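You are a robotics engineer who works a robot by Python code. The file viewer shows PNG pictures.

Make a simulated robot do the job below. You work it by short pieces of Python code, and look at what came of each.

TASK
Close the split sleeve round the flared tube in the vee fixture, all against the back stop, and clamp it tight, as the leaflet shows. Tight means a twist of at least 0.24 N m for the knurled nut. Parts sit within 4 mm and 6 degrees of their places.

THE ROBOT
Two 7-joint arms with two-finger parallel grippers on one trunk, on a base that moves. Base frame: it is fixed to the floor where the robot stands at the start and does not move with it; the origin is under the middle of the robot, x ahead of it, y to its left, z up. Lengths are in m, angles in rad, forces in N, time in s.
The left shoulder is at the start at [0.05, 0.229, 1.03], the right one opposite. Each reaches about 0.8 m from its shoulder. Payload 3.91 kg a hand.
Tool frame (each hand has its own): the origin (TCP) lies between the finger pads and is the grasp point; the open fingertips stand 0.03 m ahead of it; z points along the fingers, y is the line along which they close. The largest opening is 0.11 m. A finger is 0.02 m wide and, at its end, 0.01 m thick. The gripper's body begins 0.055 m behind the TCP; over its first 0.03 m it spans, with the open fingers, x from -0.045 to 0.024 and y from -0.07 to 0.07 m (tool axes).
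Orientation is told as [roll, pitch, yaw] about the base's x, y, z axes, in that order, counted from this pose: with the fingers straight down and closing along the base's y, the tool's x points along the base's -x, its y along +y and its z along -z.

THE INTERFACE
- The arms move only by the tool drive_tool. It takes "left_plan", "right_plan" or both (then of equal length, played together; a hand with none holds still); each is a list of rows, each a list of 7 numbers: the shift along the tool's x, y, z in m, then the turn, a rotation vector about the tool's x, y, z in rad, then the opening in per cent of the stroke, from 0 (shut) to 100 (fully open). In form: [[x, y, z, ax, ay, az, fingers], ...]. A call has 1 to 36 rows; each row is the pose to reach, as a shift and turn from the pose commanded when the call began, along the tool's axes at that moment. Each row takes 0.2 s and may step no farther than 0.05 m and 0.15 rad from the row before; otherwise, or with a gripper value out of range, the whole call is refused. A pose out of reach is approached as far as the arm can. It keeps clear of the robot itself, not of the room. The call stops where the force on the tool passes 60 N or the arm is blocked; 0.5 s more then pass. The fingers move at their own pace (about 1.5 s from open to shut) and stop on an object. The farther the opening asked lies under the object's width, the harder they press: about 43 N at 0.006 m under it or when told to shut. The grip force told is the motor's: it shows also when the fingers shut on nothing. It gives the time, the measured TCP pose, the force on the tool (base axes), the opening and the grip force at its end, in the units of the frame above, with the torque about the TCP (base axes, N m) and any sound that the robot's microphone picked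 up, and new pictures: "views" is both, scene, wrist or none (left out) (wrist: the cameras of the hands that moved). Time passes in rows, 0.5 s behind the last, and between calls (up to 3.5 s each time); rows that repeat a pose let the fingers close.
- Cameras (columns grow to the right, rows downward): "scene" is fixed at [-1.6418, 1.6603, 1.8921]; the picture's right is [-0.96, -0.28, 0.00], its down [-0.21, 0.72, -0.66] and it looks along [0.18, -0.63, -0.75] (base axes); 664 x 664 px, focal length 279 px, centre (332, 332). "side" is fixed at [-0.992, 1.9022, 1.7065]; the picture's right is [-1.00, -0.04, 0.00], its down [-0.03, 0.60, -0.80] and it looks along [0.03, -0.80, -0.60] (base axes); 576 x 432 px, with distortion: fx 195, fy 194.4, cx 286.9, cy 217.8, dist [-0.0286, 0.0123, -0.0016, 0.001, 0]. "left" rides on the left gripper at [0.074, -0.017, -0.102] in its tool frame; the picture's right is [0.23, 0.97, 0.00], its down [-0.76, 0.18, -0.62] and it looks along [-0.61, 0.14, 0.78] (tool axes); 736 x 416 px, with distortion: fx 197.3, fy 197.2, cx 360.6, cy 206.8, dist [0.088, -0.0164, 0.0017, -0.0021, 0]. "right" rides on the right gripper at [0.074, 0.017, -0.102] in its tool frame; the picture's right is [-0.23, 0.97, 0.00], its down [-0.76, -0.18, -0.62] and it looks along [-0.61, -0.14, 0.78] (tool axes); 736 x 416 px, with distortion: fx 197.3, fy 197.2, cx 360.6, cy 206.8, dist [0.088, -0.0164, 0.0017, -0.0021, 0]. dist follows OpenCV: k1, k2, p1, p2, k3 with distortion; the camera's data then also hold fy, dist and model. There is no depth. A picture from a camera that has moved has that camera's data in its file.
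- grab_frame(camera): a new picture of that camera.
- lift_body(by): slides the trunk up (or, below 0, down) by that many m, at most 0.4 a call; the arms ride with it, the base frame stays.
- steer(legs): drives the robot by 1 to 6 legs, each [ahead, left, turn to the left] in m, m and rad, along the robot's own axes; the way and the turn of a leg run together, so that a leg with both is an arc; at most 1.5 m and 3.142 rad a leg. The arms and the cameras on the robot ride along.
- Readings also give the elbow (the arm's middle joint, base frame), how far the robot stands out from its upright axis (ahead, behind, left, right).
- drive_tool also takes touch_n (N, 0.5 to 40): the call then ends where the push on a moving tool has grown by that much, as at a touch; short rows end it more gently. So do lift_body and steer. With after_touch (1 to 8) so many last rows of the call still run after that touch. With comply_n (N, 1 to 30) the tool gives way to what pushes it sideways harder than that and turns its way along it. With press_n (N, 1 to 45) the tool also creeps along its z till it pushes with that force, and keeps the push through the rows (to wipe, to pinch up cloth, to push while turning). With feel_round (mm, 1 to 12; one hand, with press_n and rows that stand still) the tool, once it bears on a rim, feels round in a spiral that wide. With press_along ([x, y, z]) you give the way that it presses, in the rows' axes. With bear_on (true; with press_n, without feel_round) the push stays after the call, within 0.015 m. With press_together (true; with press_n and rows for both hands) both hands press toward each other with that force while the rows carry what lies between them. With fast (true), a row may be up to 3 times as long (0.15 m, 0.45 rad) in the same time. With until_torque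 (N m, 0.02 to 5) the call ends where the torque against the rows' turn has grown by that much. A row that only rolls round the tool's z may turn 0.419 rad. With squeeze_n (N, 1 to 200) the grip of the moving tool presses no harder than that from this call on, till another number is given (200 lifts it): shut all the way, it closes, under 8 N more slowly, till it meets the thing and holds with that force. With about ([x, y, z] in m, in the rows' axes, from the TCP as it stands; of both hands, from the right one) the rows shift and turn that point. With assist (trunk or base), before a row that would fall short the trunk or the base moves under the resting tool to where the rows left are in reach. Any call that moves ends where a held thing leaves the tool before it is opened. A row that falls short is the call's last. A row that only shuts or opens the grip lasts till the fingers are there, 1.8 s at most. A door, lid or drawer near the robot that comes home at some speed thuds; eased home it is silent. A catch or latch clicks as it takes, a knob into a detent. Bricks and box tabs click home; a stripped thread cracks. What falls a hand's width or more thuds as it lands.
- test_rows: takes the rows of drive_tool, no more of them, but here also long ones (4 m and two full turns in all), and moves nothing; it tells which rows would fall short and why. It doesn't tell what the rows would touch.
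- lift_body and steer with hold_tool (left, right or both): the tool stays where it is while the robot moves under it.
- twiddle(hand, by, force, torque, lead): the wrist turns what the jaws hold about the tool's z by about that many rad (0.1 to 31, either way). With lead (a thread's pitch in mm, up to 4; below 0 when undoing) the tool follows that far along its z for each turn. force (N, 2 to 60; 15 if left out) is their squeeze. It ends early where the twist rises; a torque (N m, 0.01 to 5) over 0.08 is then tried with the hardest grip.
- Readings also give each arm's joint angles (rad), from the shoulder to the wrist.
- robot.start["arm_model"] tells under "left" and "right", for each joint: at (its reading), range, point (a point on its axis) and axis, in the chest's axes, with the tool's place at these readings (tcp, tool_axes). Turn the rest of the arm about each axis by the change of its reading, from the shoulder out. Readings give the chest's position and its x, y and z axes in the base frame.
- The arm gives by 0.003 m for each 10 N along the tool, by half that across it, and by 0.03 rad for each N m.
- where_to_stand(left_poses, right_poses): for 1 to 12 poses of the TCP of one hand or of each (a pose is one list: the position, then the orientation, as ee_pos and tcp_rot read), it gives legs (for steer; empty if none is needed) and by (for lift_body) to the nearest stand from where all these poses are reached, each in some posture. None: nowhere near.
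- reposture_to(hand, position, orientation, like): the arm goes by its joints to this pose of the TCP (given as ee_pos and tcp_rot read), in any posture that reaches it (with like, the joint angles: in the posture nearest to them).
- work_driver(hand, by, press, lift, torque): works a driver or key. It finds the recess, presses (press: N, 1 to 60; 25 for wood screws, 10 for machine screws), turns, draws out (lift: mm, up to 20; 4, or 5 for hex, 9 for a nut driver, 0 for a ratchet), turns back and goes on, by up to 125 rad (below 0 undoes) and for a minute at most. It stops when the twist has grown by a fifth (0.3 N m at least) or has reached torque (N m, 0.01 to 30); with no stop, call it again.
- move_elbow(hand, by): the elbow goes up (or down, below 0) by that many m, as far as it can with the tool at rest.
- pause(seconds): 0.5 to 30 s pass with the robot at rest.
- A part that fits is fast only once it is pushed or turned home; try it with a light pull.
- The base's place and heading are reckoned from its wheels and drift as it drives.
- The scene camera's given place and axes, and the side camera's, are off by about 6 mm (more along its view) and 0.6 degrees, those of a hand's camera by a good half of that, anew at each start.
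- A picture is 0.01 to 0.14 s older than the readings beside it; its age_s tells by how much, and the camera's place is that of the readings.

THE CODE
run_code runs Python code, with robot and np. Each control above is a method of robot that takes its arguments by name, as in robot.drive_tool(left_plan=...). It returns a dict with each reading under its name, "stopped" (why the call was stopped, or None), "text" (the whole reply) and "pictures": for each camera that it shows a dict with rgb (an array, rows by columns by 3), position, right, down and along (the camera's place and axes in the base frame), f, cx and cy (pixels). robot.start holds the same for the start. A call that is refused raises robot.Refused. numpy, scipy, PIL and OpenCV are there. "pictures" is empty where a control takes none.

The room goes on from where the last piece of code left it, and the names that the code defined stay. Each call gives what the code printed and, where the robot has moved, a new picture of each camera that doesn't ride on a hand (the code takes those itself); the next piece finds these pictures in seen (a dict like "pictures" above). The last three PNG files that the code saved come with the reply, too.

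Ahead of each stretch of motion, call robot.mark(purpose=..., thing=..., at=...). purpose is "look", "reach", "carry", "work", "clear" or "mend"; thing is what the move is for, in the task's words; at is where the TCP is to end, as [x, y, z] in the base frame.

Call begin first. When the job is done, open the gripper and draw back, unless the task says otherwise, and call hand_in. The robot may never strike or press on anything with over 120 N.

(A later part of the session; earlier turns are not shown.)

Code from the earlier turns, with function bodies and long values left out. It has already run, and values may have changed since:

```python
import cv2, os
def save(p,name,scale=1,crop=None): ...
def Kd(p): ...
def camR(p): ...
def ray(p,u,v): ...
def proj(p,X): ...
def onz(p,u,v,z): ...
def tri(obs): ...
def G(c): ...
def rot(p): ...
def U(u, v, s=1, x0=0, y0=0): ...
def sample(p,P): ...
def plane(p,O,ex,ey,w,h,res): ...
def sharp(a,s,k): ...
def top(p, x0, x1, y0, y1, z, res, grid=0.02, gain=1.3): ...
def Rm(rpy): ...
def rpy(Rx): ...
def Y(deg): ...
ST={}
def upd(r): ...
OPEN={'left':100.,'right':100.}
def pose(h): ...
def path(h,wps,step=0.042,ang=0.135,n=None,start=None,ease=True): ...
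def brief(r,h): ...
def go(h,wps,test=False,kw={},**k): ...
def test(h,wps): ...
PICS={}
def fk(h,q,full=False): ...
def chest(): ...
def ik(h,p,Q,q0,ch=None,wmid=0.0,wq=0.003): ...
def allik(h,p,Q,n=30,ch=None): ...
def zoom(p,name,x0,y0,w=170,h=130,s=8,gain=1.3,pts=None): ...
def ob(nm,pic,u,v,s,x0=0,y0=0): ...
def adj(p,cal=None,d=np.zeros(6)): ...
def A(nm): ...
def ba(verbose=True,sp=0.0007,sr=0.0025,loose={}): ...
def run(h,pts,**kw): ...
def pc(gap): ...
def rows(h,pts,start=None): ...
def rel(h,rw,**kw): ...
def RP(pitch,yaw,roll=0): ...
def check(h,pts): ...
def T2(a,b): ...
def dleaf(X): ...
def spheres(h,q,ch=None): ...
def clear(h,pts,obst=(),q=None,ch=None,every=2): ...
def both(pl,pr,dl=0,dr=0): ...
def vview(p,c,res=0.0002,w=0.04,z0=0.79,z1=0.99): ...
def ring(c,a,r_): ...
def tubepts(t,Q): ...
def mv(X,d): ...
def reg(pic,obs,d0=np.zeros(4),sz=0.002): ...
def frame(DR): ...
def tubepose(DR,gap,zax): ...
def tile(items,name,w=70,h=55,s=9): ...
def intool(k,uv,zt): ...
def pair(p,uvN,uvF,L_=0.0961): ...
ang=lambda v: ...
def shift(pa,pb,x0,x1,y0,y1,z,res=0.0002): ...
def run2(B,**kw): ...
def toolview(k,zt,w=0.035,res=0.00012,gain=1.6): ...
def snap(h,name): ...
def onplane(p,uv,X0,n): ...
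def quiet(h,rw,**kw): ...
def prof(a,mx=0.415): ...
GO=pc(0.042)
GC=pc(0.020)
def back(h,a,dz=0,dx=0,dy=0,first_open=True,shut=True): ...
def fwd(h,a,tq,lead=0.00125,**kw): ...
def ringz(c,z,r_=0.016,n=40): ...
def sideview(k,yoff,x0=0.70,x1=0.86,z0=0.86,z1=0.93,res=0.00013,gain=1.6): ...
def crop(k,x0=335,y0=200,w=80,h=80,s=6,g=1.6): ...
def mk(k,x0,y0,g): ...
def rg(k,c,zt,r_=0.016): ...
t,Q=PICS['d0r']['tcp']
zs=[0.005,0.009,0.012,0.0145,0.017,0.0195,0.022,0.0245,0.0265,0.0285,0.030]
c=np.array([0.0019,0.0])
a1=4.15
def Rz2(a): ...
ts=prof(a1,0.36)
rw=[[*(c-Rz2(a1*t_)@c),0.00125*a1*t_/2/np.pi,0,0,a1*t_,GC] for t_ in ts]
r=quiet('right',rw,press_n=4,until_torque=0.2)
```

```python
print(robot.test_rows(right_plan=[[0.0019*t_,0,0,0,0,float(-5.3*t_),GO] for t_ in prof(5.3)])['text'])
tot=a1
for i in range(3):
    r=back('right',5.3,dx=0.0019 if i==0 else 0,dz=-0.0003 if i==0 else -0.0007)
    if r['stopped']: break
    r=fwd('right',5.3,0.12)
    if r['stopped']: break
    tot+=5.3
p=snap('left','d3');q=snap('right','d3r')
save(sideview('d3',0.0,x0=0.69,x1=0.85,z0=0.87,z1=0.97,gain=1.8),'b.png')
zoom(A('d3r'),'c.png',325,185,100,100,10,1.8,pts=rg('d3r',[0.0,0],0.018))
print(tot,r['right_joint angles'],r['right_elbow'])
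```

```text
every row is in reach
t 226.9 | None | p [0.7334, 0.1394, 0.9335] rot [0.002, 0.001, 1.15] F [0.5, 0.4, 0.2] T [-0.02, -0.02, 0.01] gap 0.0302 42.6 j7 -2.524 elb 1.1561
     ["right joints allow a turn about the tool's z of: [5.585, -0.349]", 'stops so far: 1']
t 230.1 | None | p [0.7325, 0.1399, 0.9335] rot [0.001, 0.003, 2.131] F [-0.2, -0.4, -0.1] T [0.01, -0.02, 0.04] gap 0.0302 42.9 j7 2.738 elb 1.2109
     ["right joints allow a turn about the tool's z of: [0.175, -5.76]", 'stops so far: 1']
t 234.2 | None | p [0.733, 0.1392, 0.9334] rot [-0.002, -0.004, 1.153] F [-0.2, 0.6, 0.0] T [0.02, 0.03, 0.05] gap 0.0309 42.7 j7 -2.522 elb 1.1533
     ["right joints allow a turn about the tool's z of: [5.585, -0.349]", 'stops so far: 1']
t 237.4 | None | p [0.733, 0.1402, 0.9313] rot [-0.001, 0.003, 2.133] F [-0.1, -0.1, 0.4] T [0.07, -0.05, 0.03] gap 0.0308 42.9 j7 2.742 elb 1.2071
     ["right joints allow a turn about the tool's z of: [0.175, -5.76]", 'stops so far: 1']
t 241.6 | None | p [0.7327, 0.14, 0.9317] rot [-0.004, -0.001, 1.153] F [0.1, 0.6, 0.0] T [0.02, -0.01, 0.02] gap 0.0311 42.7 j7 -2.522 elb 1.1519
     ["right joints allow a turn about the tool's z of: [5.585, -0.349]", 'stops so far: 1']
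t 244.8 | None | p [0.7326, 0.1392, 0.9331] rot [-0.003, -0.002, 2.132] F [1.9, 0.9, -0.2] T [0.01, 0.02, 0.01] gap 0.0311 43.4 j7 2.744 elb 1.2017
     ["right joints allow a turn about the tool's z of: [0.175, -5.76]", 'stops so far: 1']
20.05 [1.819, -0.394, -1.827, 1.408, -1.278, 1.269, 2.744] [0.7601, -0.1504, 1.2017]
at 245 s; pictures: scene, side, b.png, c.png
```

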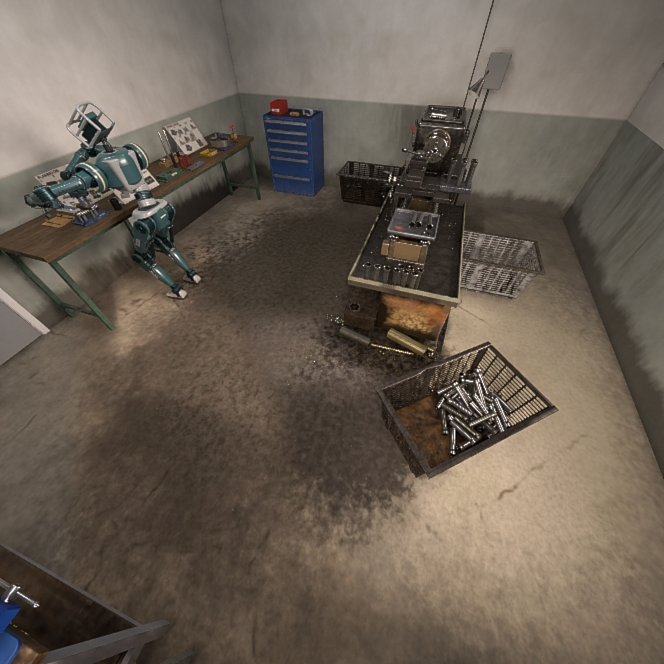

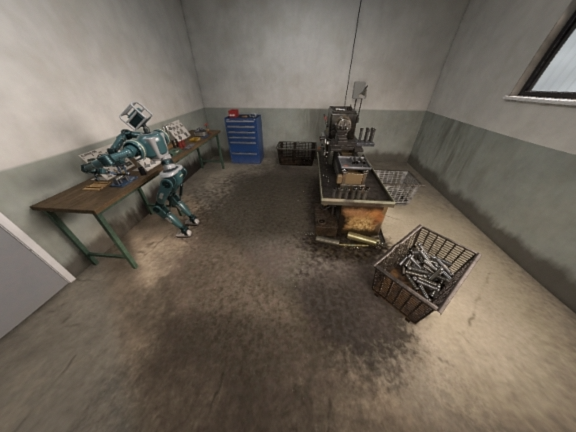

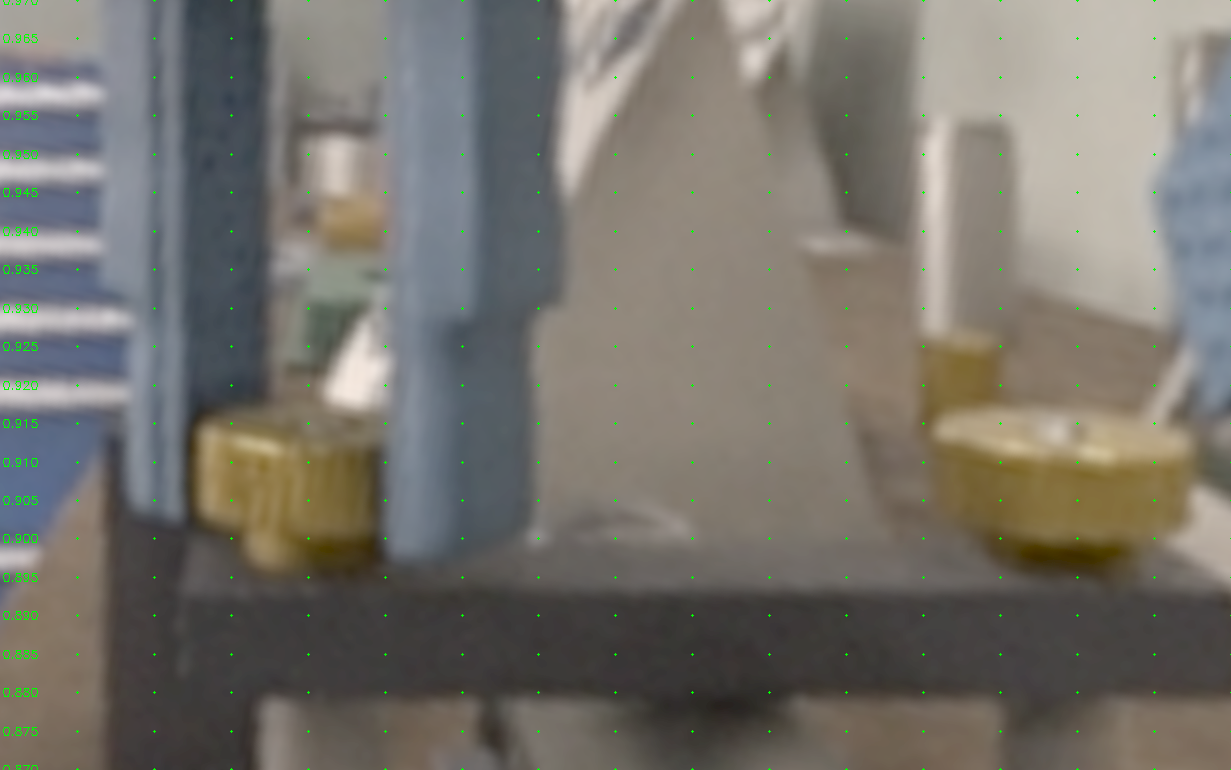

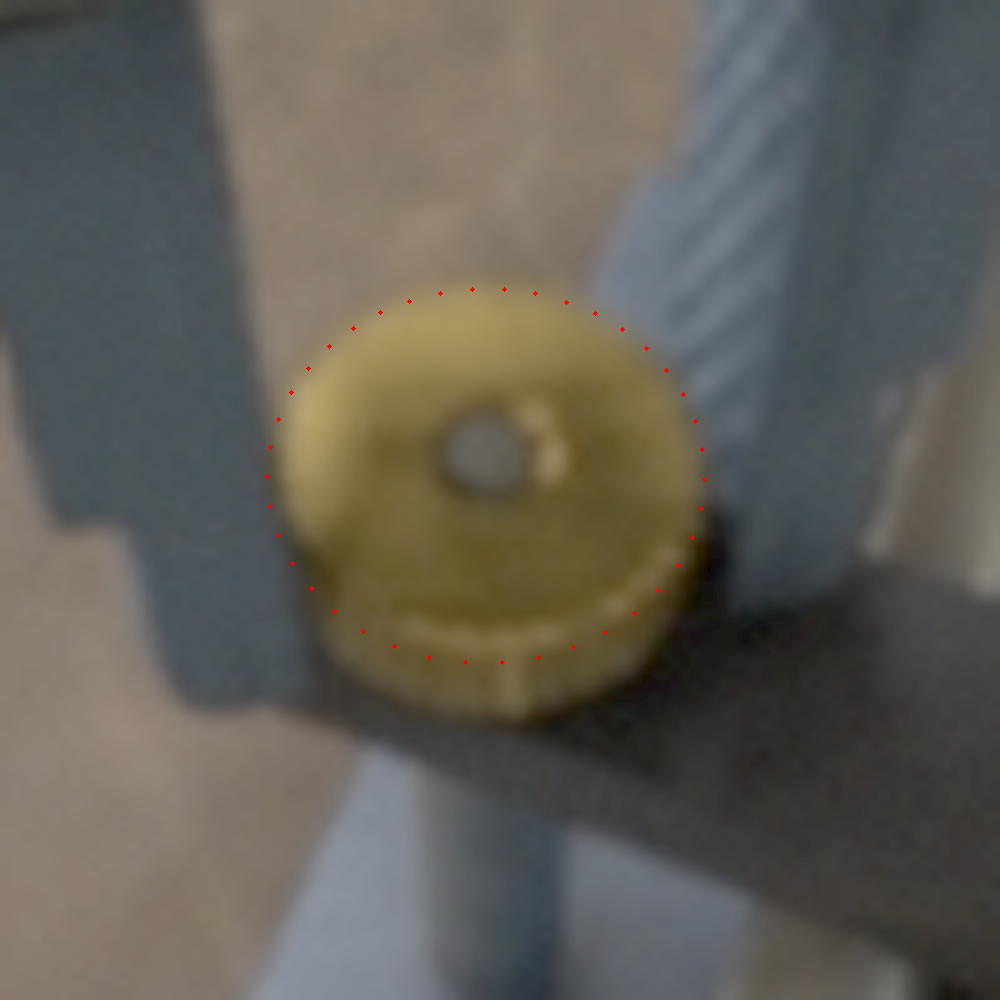

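```python
def fwd2(h,a,tq,mx,lead=0.00125,**kw):
    rw=[[0,0,lead*a/2/np.pi*t,0,0,a*t,GC] for t in prof(a,mx)]
    return quiet(h,rw,until_torque=tq,**kw)
r=back('right',5.3,dz=-0.0008)
j0=r['right_joint angles'][6]
if not r['stopped']:
    r=fwd2('right',5.3,0.12,0.28)
p=snap('left','d4');q=snap('right','d4r')
save(sideview('d4',0.0,x0=0.69,x1=0.85,z0=0.87,z1=0.97,gain=1.8),'b.png')
print(r['right_joint angles'][6]-j0)
```

```text
t 248.9 | None | p [0.7332, 0.1394, 0.9327] rot [0.003, 0.0, 1.151] F [0.6, -0.7, 0.2] T [-0.01, -0.02, 0.01] gap 0.031 42.5 j7 -2.524 elb 1.1529
     ["right joints allow a turn about the tool's z of: [5.585, -0.349]", 'stops so far: 1']
t 253.6 | stopped in row 20 (right hand): the torque grew by the amount asked; the commanded pose is now the measured one | p [0.7327, 0.14, 0.9303] rot [0.002, -0.002, 2.188] F [-0.4, 0.8, 0.4] T [0.01, 0.06, -0.19] gap 0.031 42.9 j7 2.688 elb 1.1992
     ["right joints allow a turn about the tool's z of: [0.349, -5.585]", 'stops so far: 1', 'stopped in row 20 (right hand): the torque grew by the amount asked; the commanded pose is now the measured one']
5.212
at 254 s; pictures: scene, side, b.png
```

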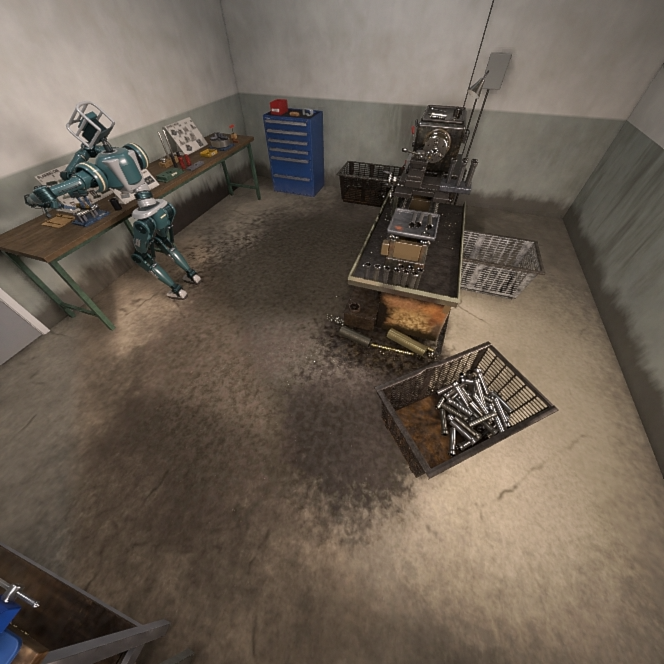

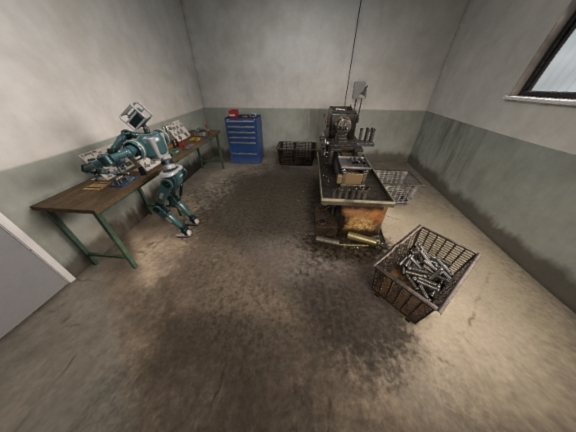

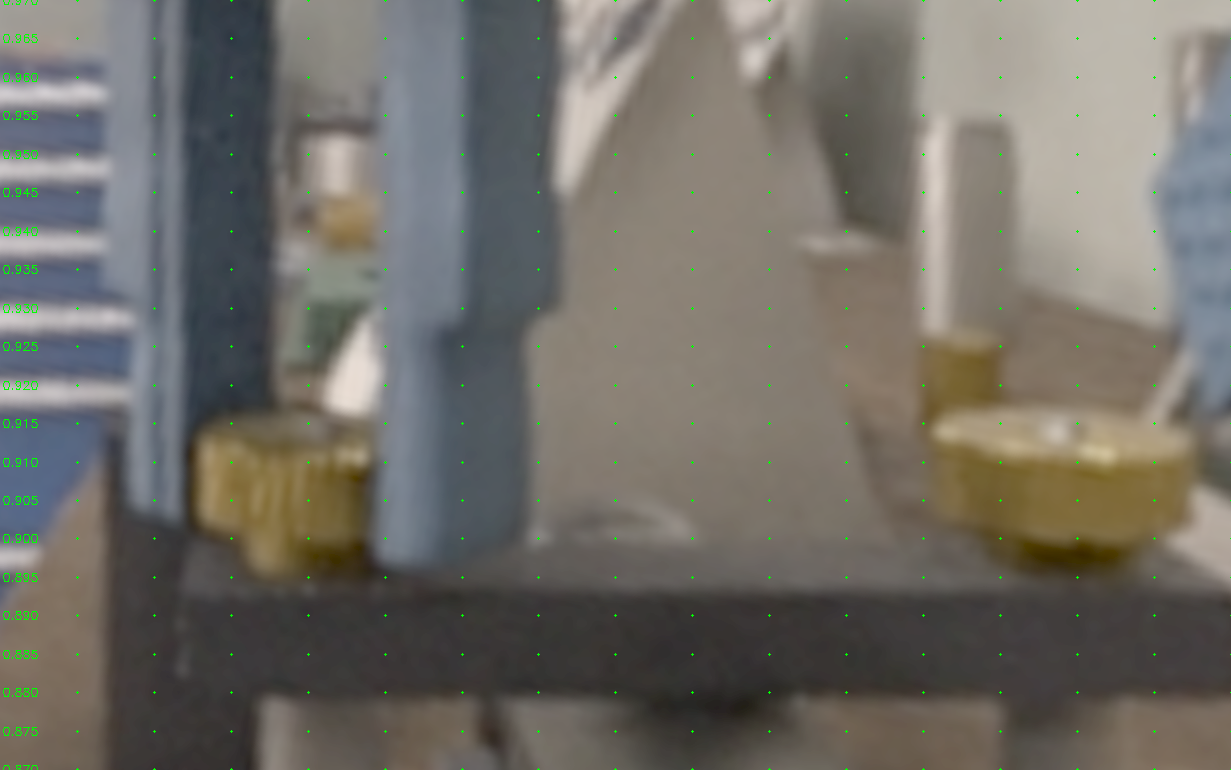

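```python
y0=ST['right_tcp_rot'][2]
rw=[[0,0,0,0,0,0.02*(i+1),GC] for i in range(5)]
r=quiet('right',rw,until_torque=0.40)
print(y0-r['right_tcp_rot'][2])
```

```text
t 255.2 | None | p [0.7328, 0.14, 0.9303] rot [0.002, -0.002, 2.101] F [-0.6, 1.2, -1.1] T [0.01, -0.02, 0.21] gap 0.031 42.9 j7 2.775 elb 1.2007
     ["right joints allow a turn about the tool's z of: [0.175, -5.76]", 'stops so far: 1']
0.08700000000000019
at 255 s; pictures: scene, side
```

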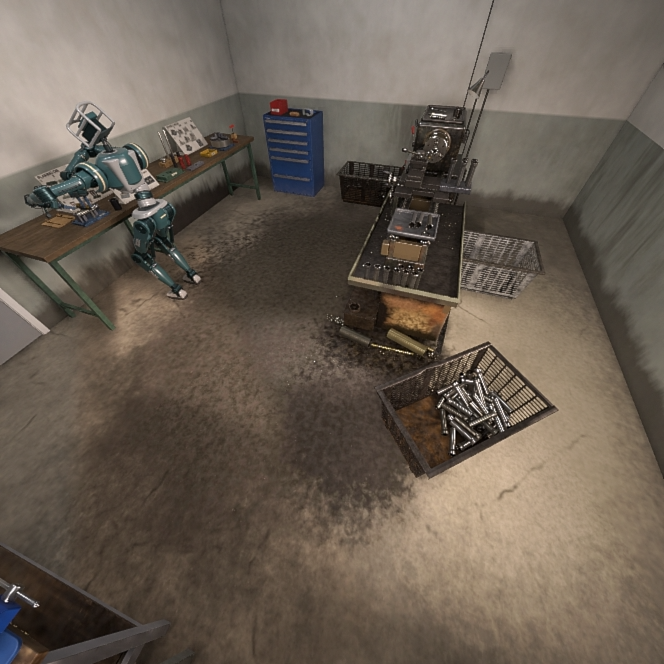

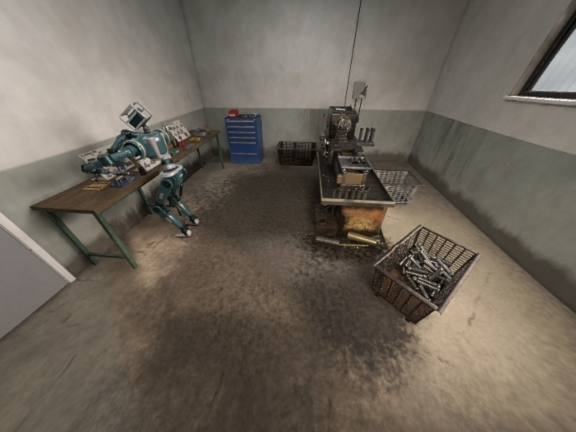

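```python
y0=ST['right_tcp_rot'][2]
rw=[[0,0,0,0,0,a,GC] for a in (0.03,0.06,0.09,0.115,0.14,0.16)]
r=quiet('right',rw,until_torque=0.19)
print(y0-r['right_tcp_rot'][2])
```

```text
t 256.6 | None | p [0.7328, 0.14, 0.9303] rot [0.001, -0.003, 1.94] F [-0.2, 0.0, -0.6] T [-0.05, 0.01, 0.26] gap 0.031 43.4 j7 2.932 elb 1.2053
     ["right joints allow a turn about the tool's z of: [0.0, -5.934]", 'stops so far: 1']
0.16100000000000003
at 257 s; pictures: scene, side
```

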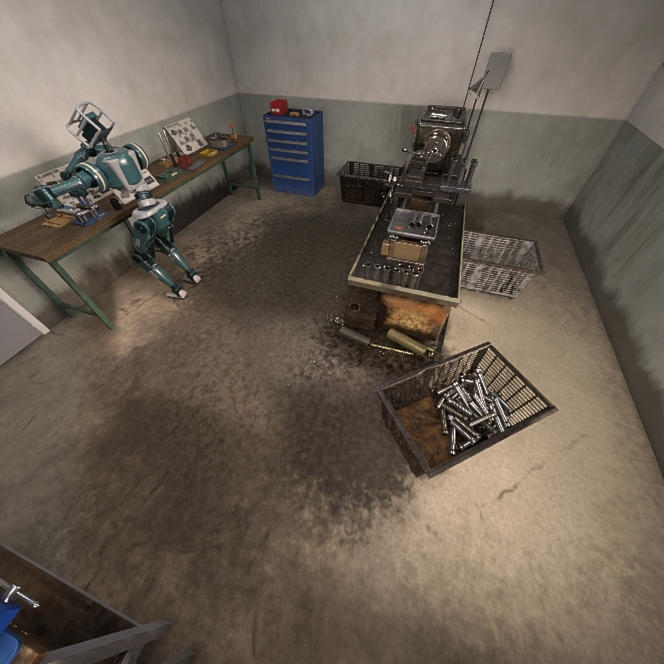

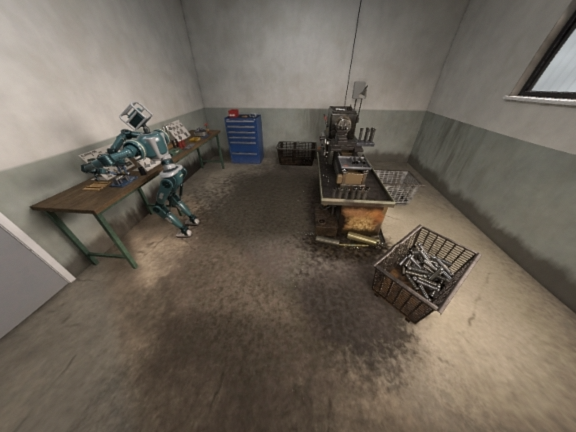

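```python
r=back('right',1.1,dz=-0.0002)
y0=ST['right_tcp_rot'][2]
rw=[[0,0,0,0,0,0.04*(i+1),GC] for i in range(14)]
r=quiet('right',rw,until_torque=0.35)
print(y0-r['right_tcp_rot'][2])
p=snap('left','d5');q=snap('right','d5r')
save(sideview('d5',0.0,x0=0.69,x1=0.85,z0=0.87,z1=0.97,gain=1.8),'b.png')
```

```text
t 258.9 | None | p [0.7326, 0.14, 0.9302] rot [0.003, -0.002, 3.038] F [-0.4, 0.9, 0.2] T [0.09, 0.04, 0.07] gap 0.031 42.6 j7 1.854 elb 1.1876
     ["right joints allow a turn about the tool's z of: [1.047, -4.887]", 'stops so far: 1']
t 264.0 | None | p [0.7331, 0.1398, 0.9302] rot [0.001, -0.004, 2.48] F [0.5, -0.5, 1.0] T [0.01, -0.02, 0.1] gap 0.0303 42.9 j7 2.402 elb 1.1969
     ["right joints allow a turn about the tool's z of: [0.524, -5.411]", 'stops so far: 1']
0.5579999999999998
at 264 s; pictures: scene, side, b.png
```

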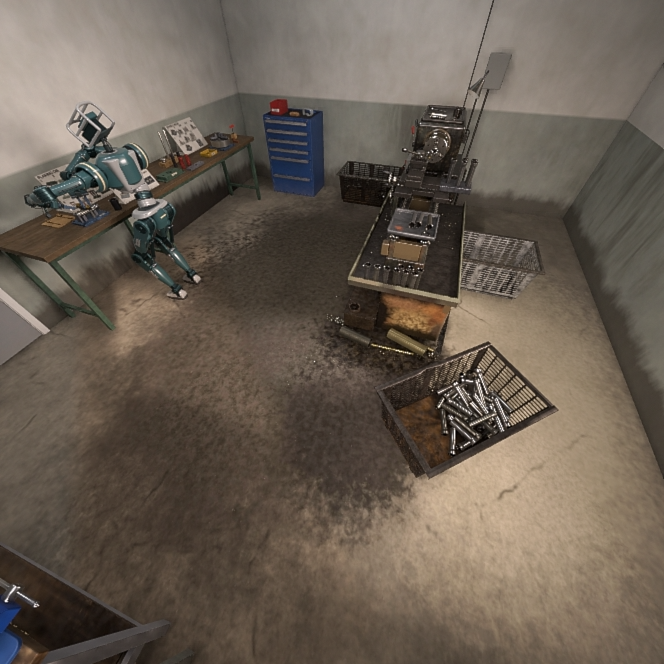

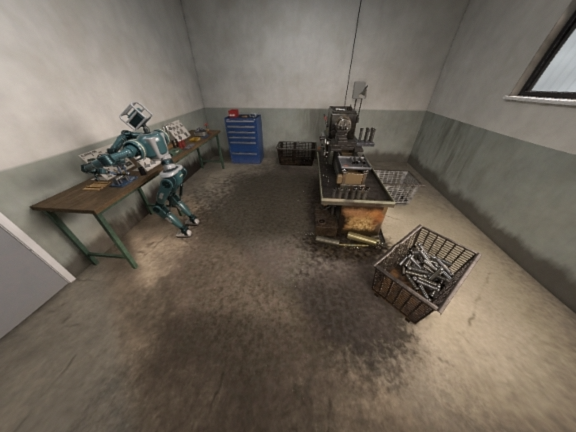

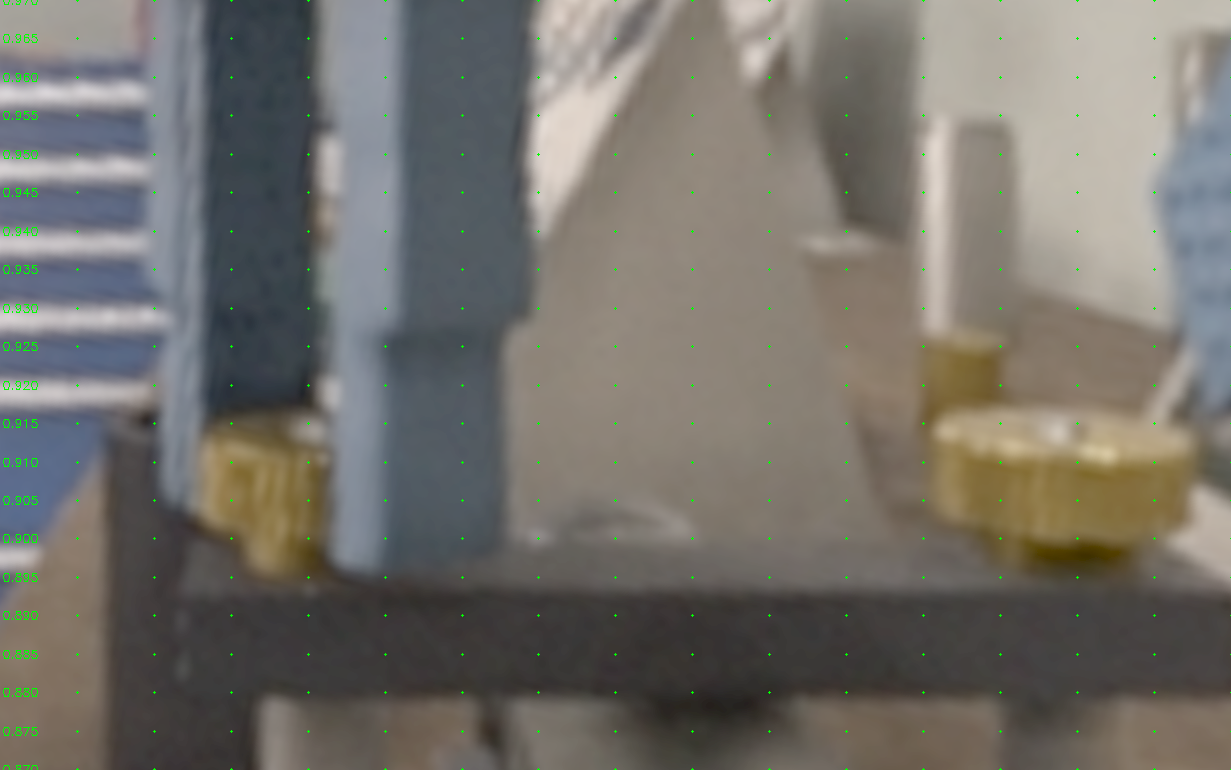

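```python
print(r['text'])
y0=ST['right_tcp_rot'][2]
rw=[[0,0,0,0,0,0.025*(i+1),GC] for i in range(5)]
r=quiet('right',rw,until_torque=0.27)
print(y0-r['right_tcp_rot'][2])
```

```text
clock: 264.0
left_ee_pos: [0.7584, 0.2696, 0.961]
left_tcp_rot: [0.005, -0.958, -1.613]
left_contact_force: [0.1, 0.5, 0.8]
left_torque: [-0.03, 0.02, -0.03]
left_finger_gap: 0.0903
left_grip_force: 0.0
left_joint angles: [0.642, 1.677, -0.944, 1.916, 2.569, -1.213, -1.709]
left_elbow: [0.4824, 0.4792, 1.1635]
right_ee_pos: [0.7331, 0.1398, 0.9302]
right_tcp_rot: [0.001, -0.004, 2.48]
right_contact_force: [0.5, -0.5, 1.0]
right_torque: [0.01, -0.02, 0.1]
right_finger_gap: 0.0303
right_grip_force: 42.9
right_joint angles: [1.789, -0.387, -1.808, 1.405, -1.304, 1.293, 2.402]
right_elbow: [0.7668, -0.1496, 1.1969]
right joints allow a turn about the tool's z of: [0.524, -5.411]
trunk travel left (down, up): [-0.362, 0.141]
robot x, y, heading: [0.4434, -0.0603, 0.007]
stands out: [0.389, 0.295, 0.596, 0.295]
chest position: [0.4395, -0.0587, 1.1415]
chest axes: [[1.0, 0.0078, -0.0001], [-0.0078, 1.0, -0.0001], [0.0001, 0.0001, 1.0]]
stops so far: 1
t 266.3 | stopped in row 5 (right hand): the torque grew by the amount asked; the commanded pose is now the measured one | p [0.7331, 0.1397, 0.9303] rot [0.0, -0.005, 2.369] F [0.2, -1.0, -0.4] T [0.01, -0.04, -0.14] gap 0.0303 43.3 j7 2.512 elb 1.1998
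     ["right joints allow a turn about the tool's z of: [0.524, -5.411]", 'stops so far: 1', 'stopped in row 5 (right hand): the torque grew by the amount asked; the commanded pose is now the measured one']
0.11099999999999977
at 266 s; pictures: scene, side
```

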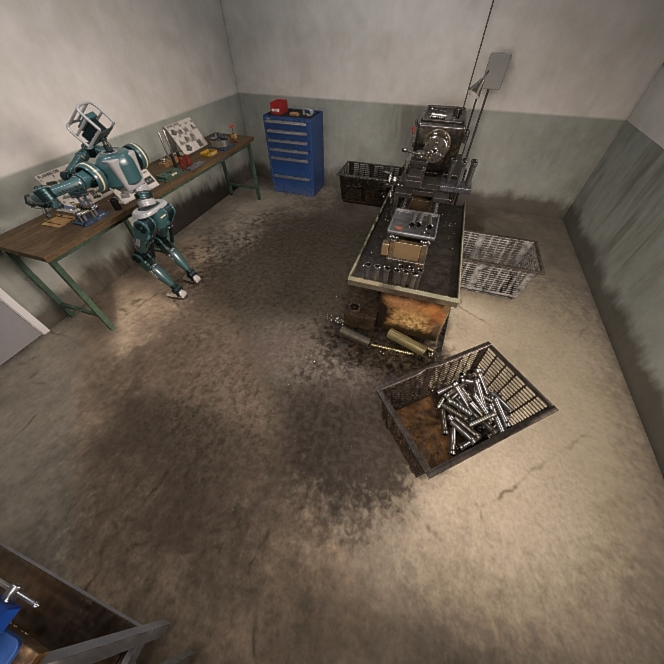

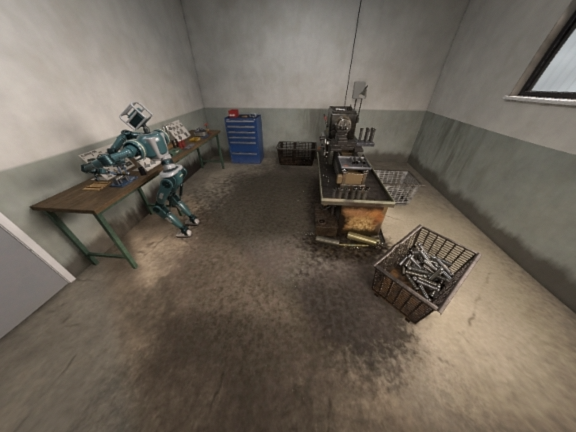

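```python
p0,Q0=pose('right')
yb=np.degrees(3.55)
B=np.array([0.8290,0.1357,0.9312])
OPEN['right']=pc(0.046)
wps=[(p0+[0.002,0,0.022],Y(np.degrees(2.45)),0.05),(np.array([0.78,0.138,0.960]),Y(np.degrees(3.0)),0.052),(B+[-0.001,0,0.024],Y(yb),0.052)]
pr=path('right',wps,step=0.03,ang=0.135);print(len(pr))
clear('right',pr+[(B,Y(yb),OPEN['right'])],every=1)
ext=[(B,Y(yb),pr[-1][2])]+[(B,Y(yb-a),pr[-1][2]) for a in (20,40,60)]
print(robot.test_rows(right_plan=rows('right',pr+ext))['text'])
for P_,Q_,o_ in pr: print(P_.round(4),round(o_*0.0011,3))
```

```text
10
right end q [ 1.67 -0.37 -1.77  1.09 -1.37  1.41  1.03] err 0.0 elbow [ 0.771 -0.156  1.167] {'leaf': (0.076, 'up', 10)}
every row is in reach
[0.7342 0.1397 0.9473] 0.049
[0.7402 0.1396 0.9554] 0.05
[0.7512 0.1392 0.9581] 0.051
[0.7648 0.1386 0.9595] 0.051
[0.7781 0.1381 0.96  ] 0.052
[0.79   0.1376 0.9598] 0.052
[0.802  0.137  0.9591] 0.052
[0.8143 0.1364 0.9577] 0.052
[0.8236 0.1359 0.9561] 0.052
[0.828  0.1357 0.9552] 0.052
at 266 s; pictures: scene, side
```

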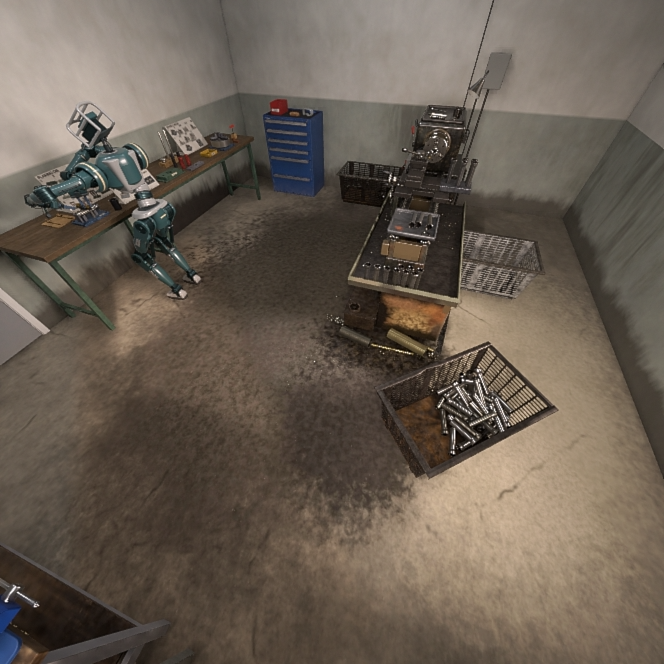

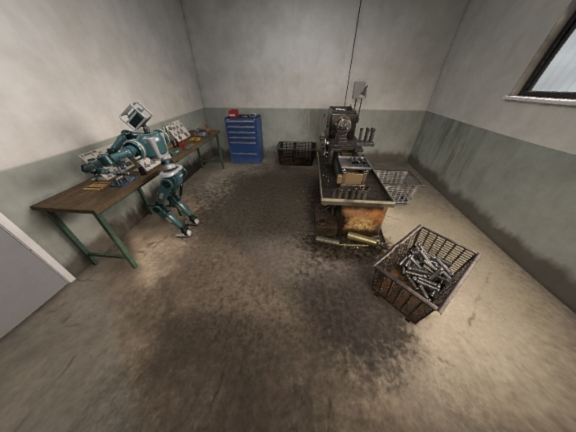

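```python
robot.mark(purpose='reach',thing='knurled nut (back stud)',at=[float(x) for x in B])
OPEN['right']=pc(0.046)
wps=[(p0+[0.002,0,0.022],Y(np.degrees(2.45)),0.05),(np.array([0.78,0.138,0.960]),Y(np.degrees(3.05)),0.052),(B+[-0.002,0,0.022],Y(yb-3),0.052),(B,Y(yb),0.048)]
pr=path('right',wps,step=0.022,ang=0.135)
rw=[[0,0,0,0,0,0,pc(0.046)]]+rows('right',pr)
rw+=[rw[-1][:6]+[GC]]
for P_,Q_,o_ in pr: print(P_.round(4),round(o_*0.0011,3))
r=quiet('right',rw)
p=snap('left','e0');q=snap('right','e0r')
save(sideview('e0',0.0,x0=0.70,x1=0.86,z0=0.87,z1=0.95,gain=1.8),'b.png')
zoom(A('e0r'),'c.png',325,185,100,100,10,1.8,pts=rg('e0r',[0.0,0],0.018))
```

```text
[0.7337 0.1397 0.9426] 0.048
[0.7375 0.1397 0.9542] 0.05
[0.7455 0.1394 0.957 ] 0.051
[0.7567 0.139  0.9588] 0.051
[0.7694 0.1384 0.9598] 0.052
[0.782  0.1379 0.96  ] 0.052
[0.7986 0.1371 0.9592] 0.052
[0.816  0.1362 0.9572] 0.052
[0.8266 0.1357 0.9537] 0.052
[0.8288 0.1357 0.939 ] 0.049
[0.829  0.1357 0.9312] 0.048
t 270.4 | None | p [0.8292, 0.1351, 0.9323] rot [-0.001, 0.002, -2.727] F [1.6, -1.2, 0.0] T [-0.04, -0.01, 0.0] gap 0.0305 43.1 j7 1.028 elb 1.1657
     ["right joints allow a turn about the tool's z of: [1.92, -4.014]", 'stops so far: 1']
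at 270 s; pictures: scene, side, b.png, c.png
```

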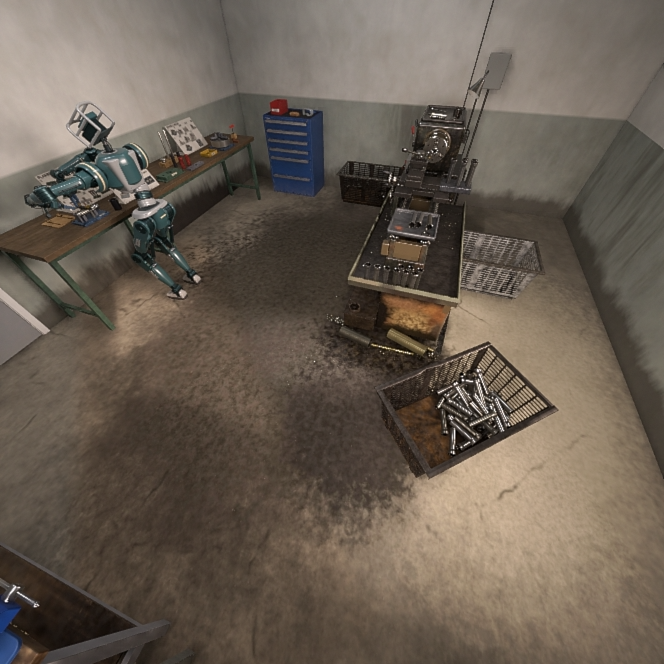

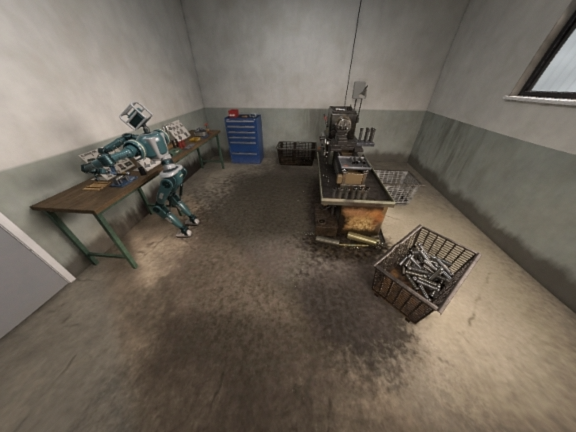

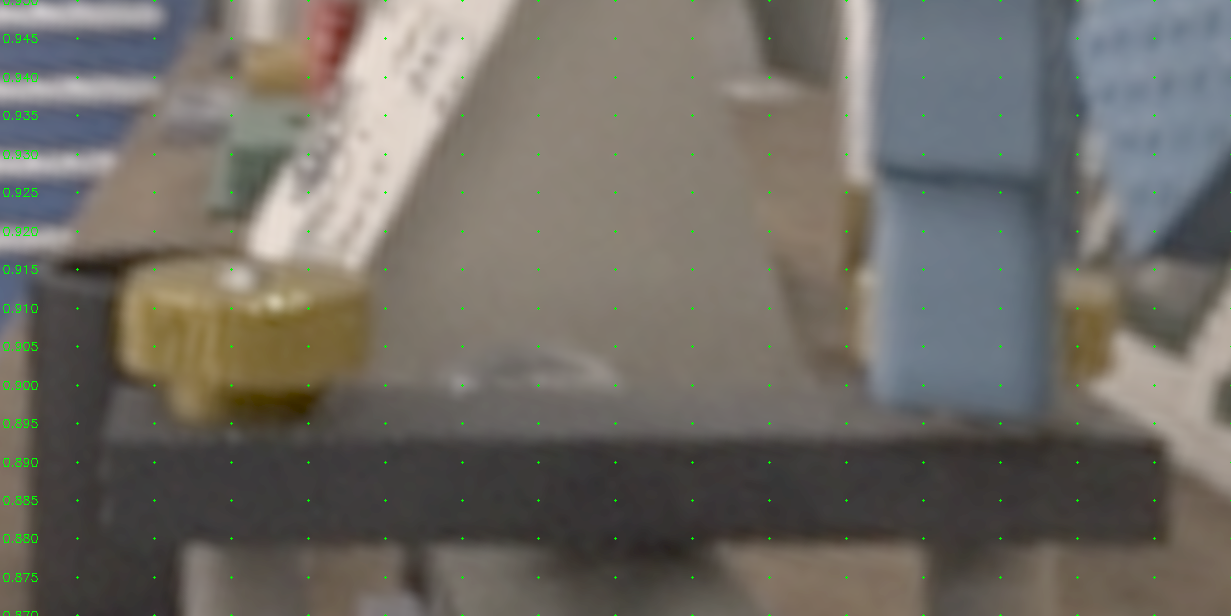

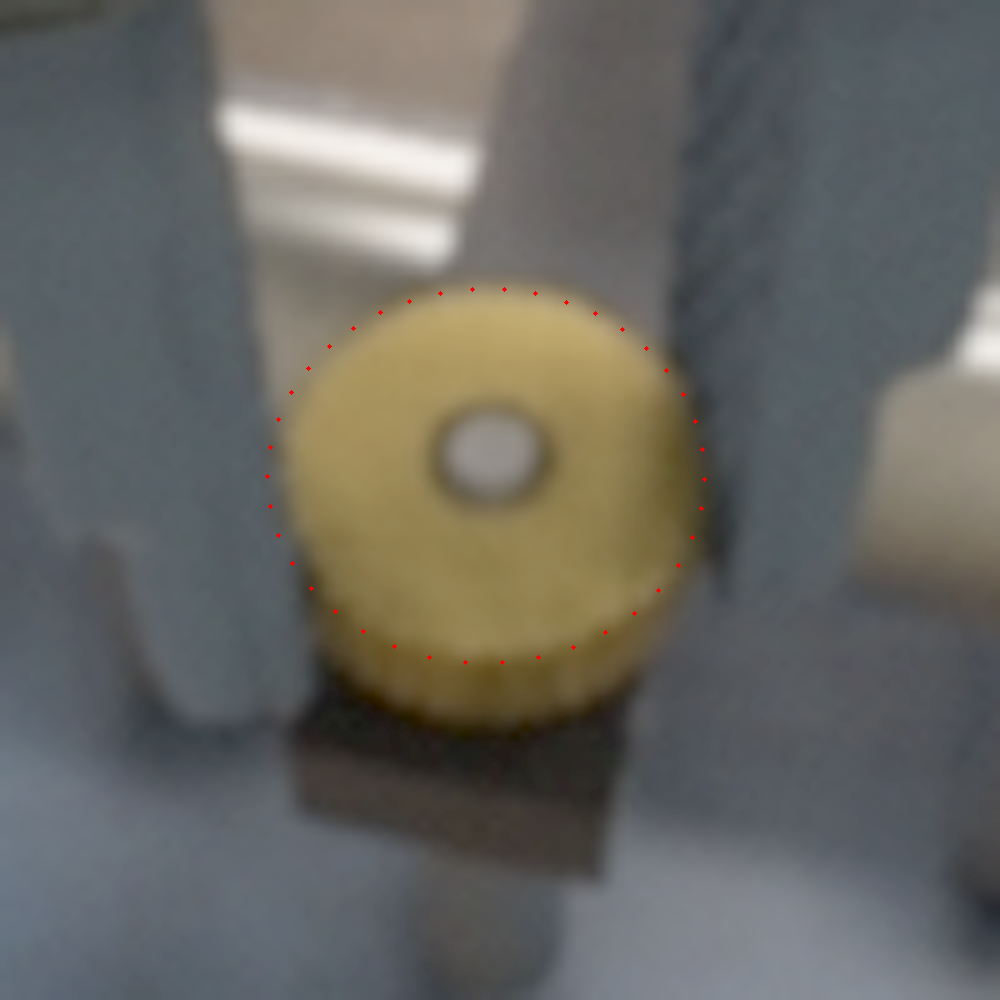

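```python
robot.mark(purpose='work',thing='knurled nut (back stud)',at=[float(x) for x in B])
y0=ST['right_tcp_rot'][2]
rw=[[0,0,0,0,0,0.03*(i+1),GC] for i in range(28)]
r=quiet('right',rw,until_torque=0.37)
print((y0-r['right_tcp_rot'][2])%(2*np.pi))
p=snap('left','e1');q=snap('right','e1r')
```

```text
t 273.9 | stopped in row 12 (right hand): the torque grew by the amount asked; the commanded pose is now the measured one | p [0.8293, 0.1352, 0.9318] rot [0.004, 0.0, -3.018] F [0.0, -0.4, 0.2] T [-0.01, 0.0, -0.23] gap 0.0303 43.1 j7 1.312 elb 1.1703
     ["right joints allow a turn about the tool's z of: [1.745, -4.189]", 'stops so far: 1', 'stopped in row 12 (right hand): the torque grew by the amount asked; the commanded pose is now the measured one']
0.2909999999999999
at 274 s; pictures: scene, side
```

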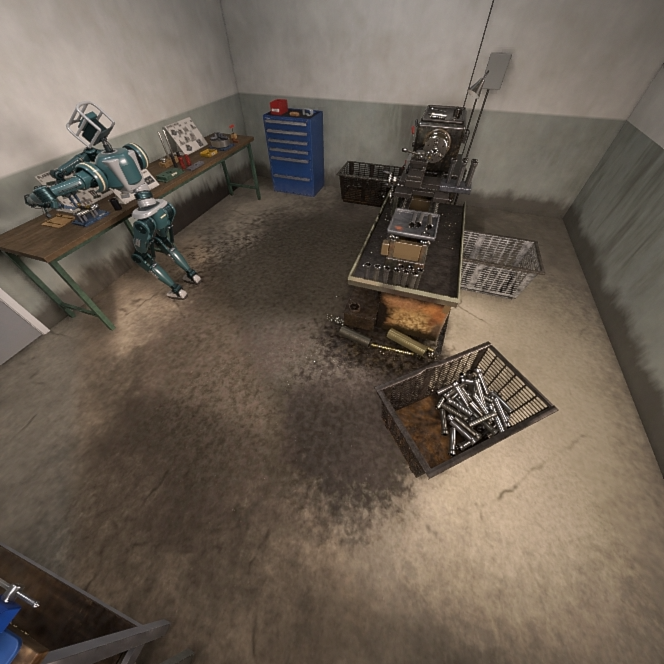

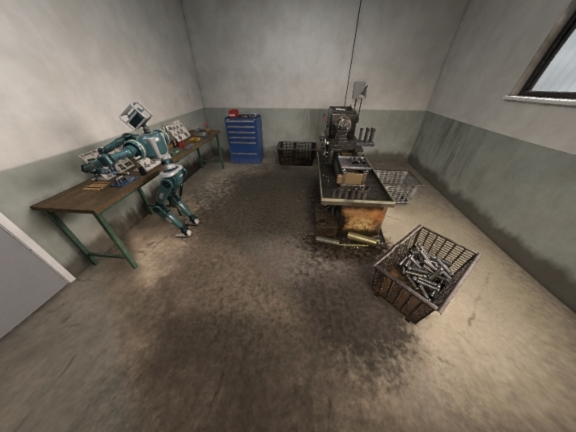

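```python
y0=ST['right_tcp_rot'][2]
rw=[[0,0,0,0,0,a,GC] for a in (0.025,0.05,0.07)]
r=quiet('right',rw,until_torque=0.85)
print((y0-r['right_tcp_rot'][2])%(2*np.pi))
```

```text
t 274.7 | None | p [0.8292, 0.1352, 0.9317] rot [0.003, 0.0, -3.061] F [0.5, 0.3, 0.3] T [0.0, -0.01, 0.43] gap 0.0303 42.9 j7 1.358 elb 1.1703
     ["right joints allow a turn about the tool's z of: [1.571, -4.363]", 'stops so far: 1']
0.04300000000000015
at 275 s; pictures: scene, side
```

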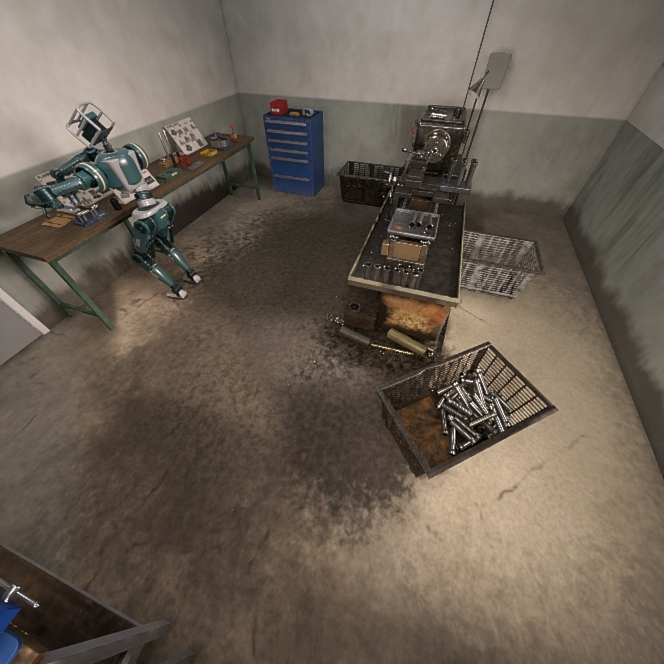

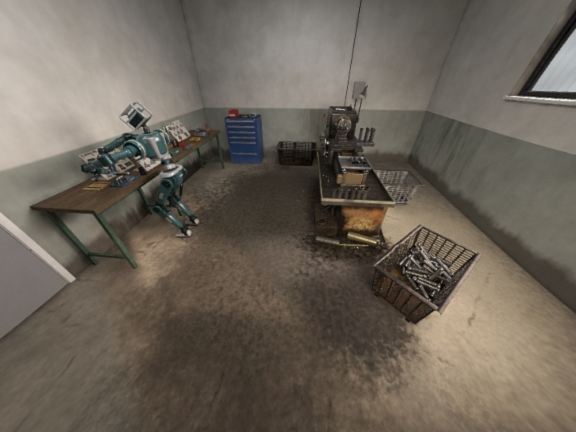

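```python
q=snap('right','e2r');p=snap('left','e2')
save(cv2.resize(np.clip(255*(rot(q)/255.)**(1/1.4),0,255).astype(np.uint8),None,fx=2,fy=2,interpolation=cv2.INTER_CUBIC),'a.png')
ims=[top(A(k),0.72,0.85,0.03,0.26,0.872,0.0003,0.02,1.6) for k in ('e2r','d0r','R34')]
save(np.vstack(ims),'b.png')
```

```text
at 275 s; pictures: a.png, b.png
```

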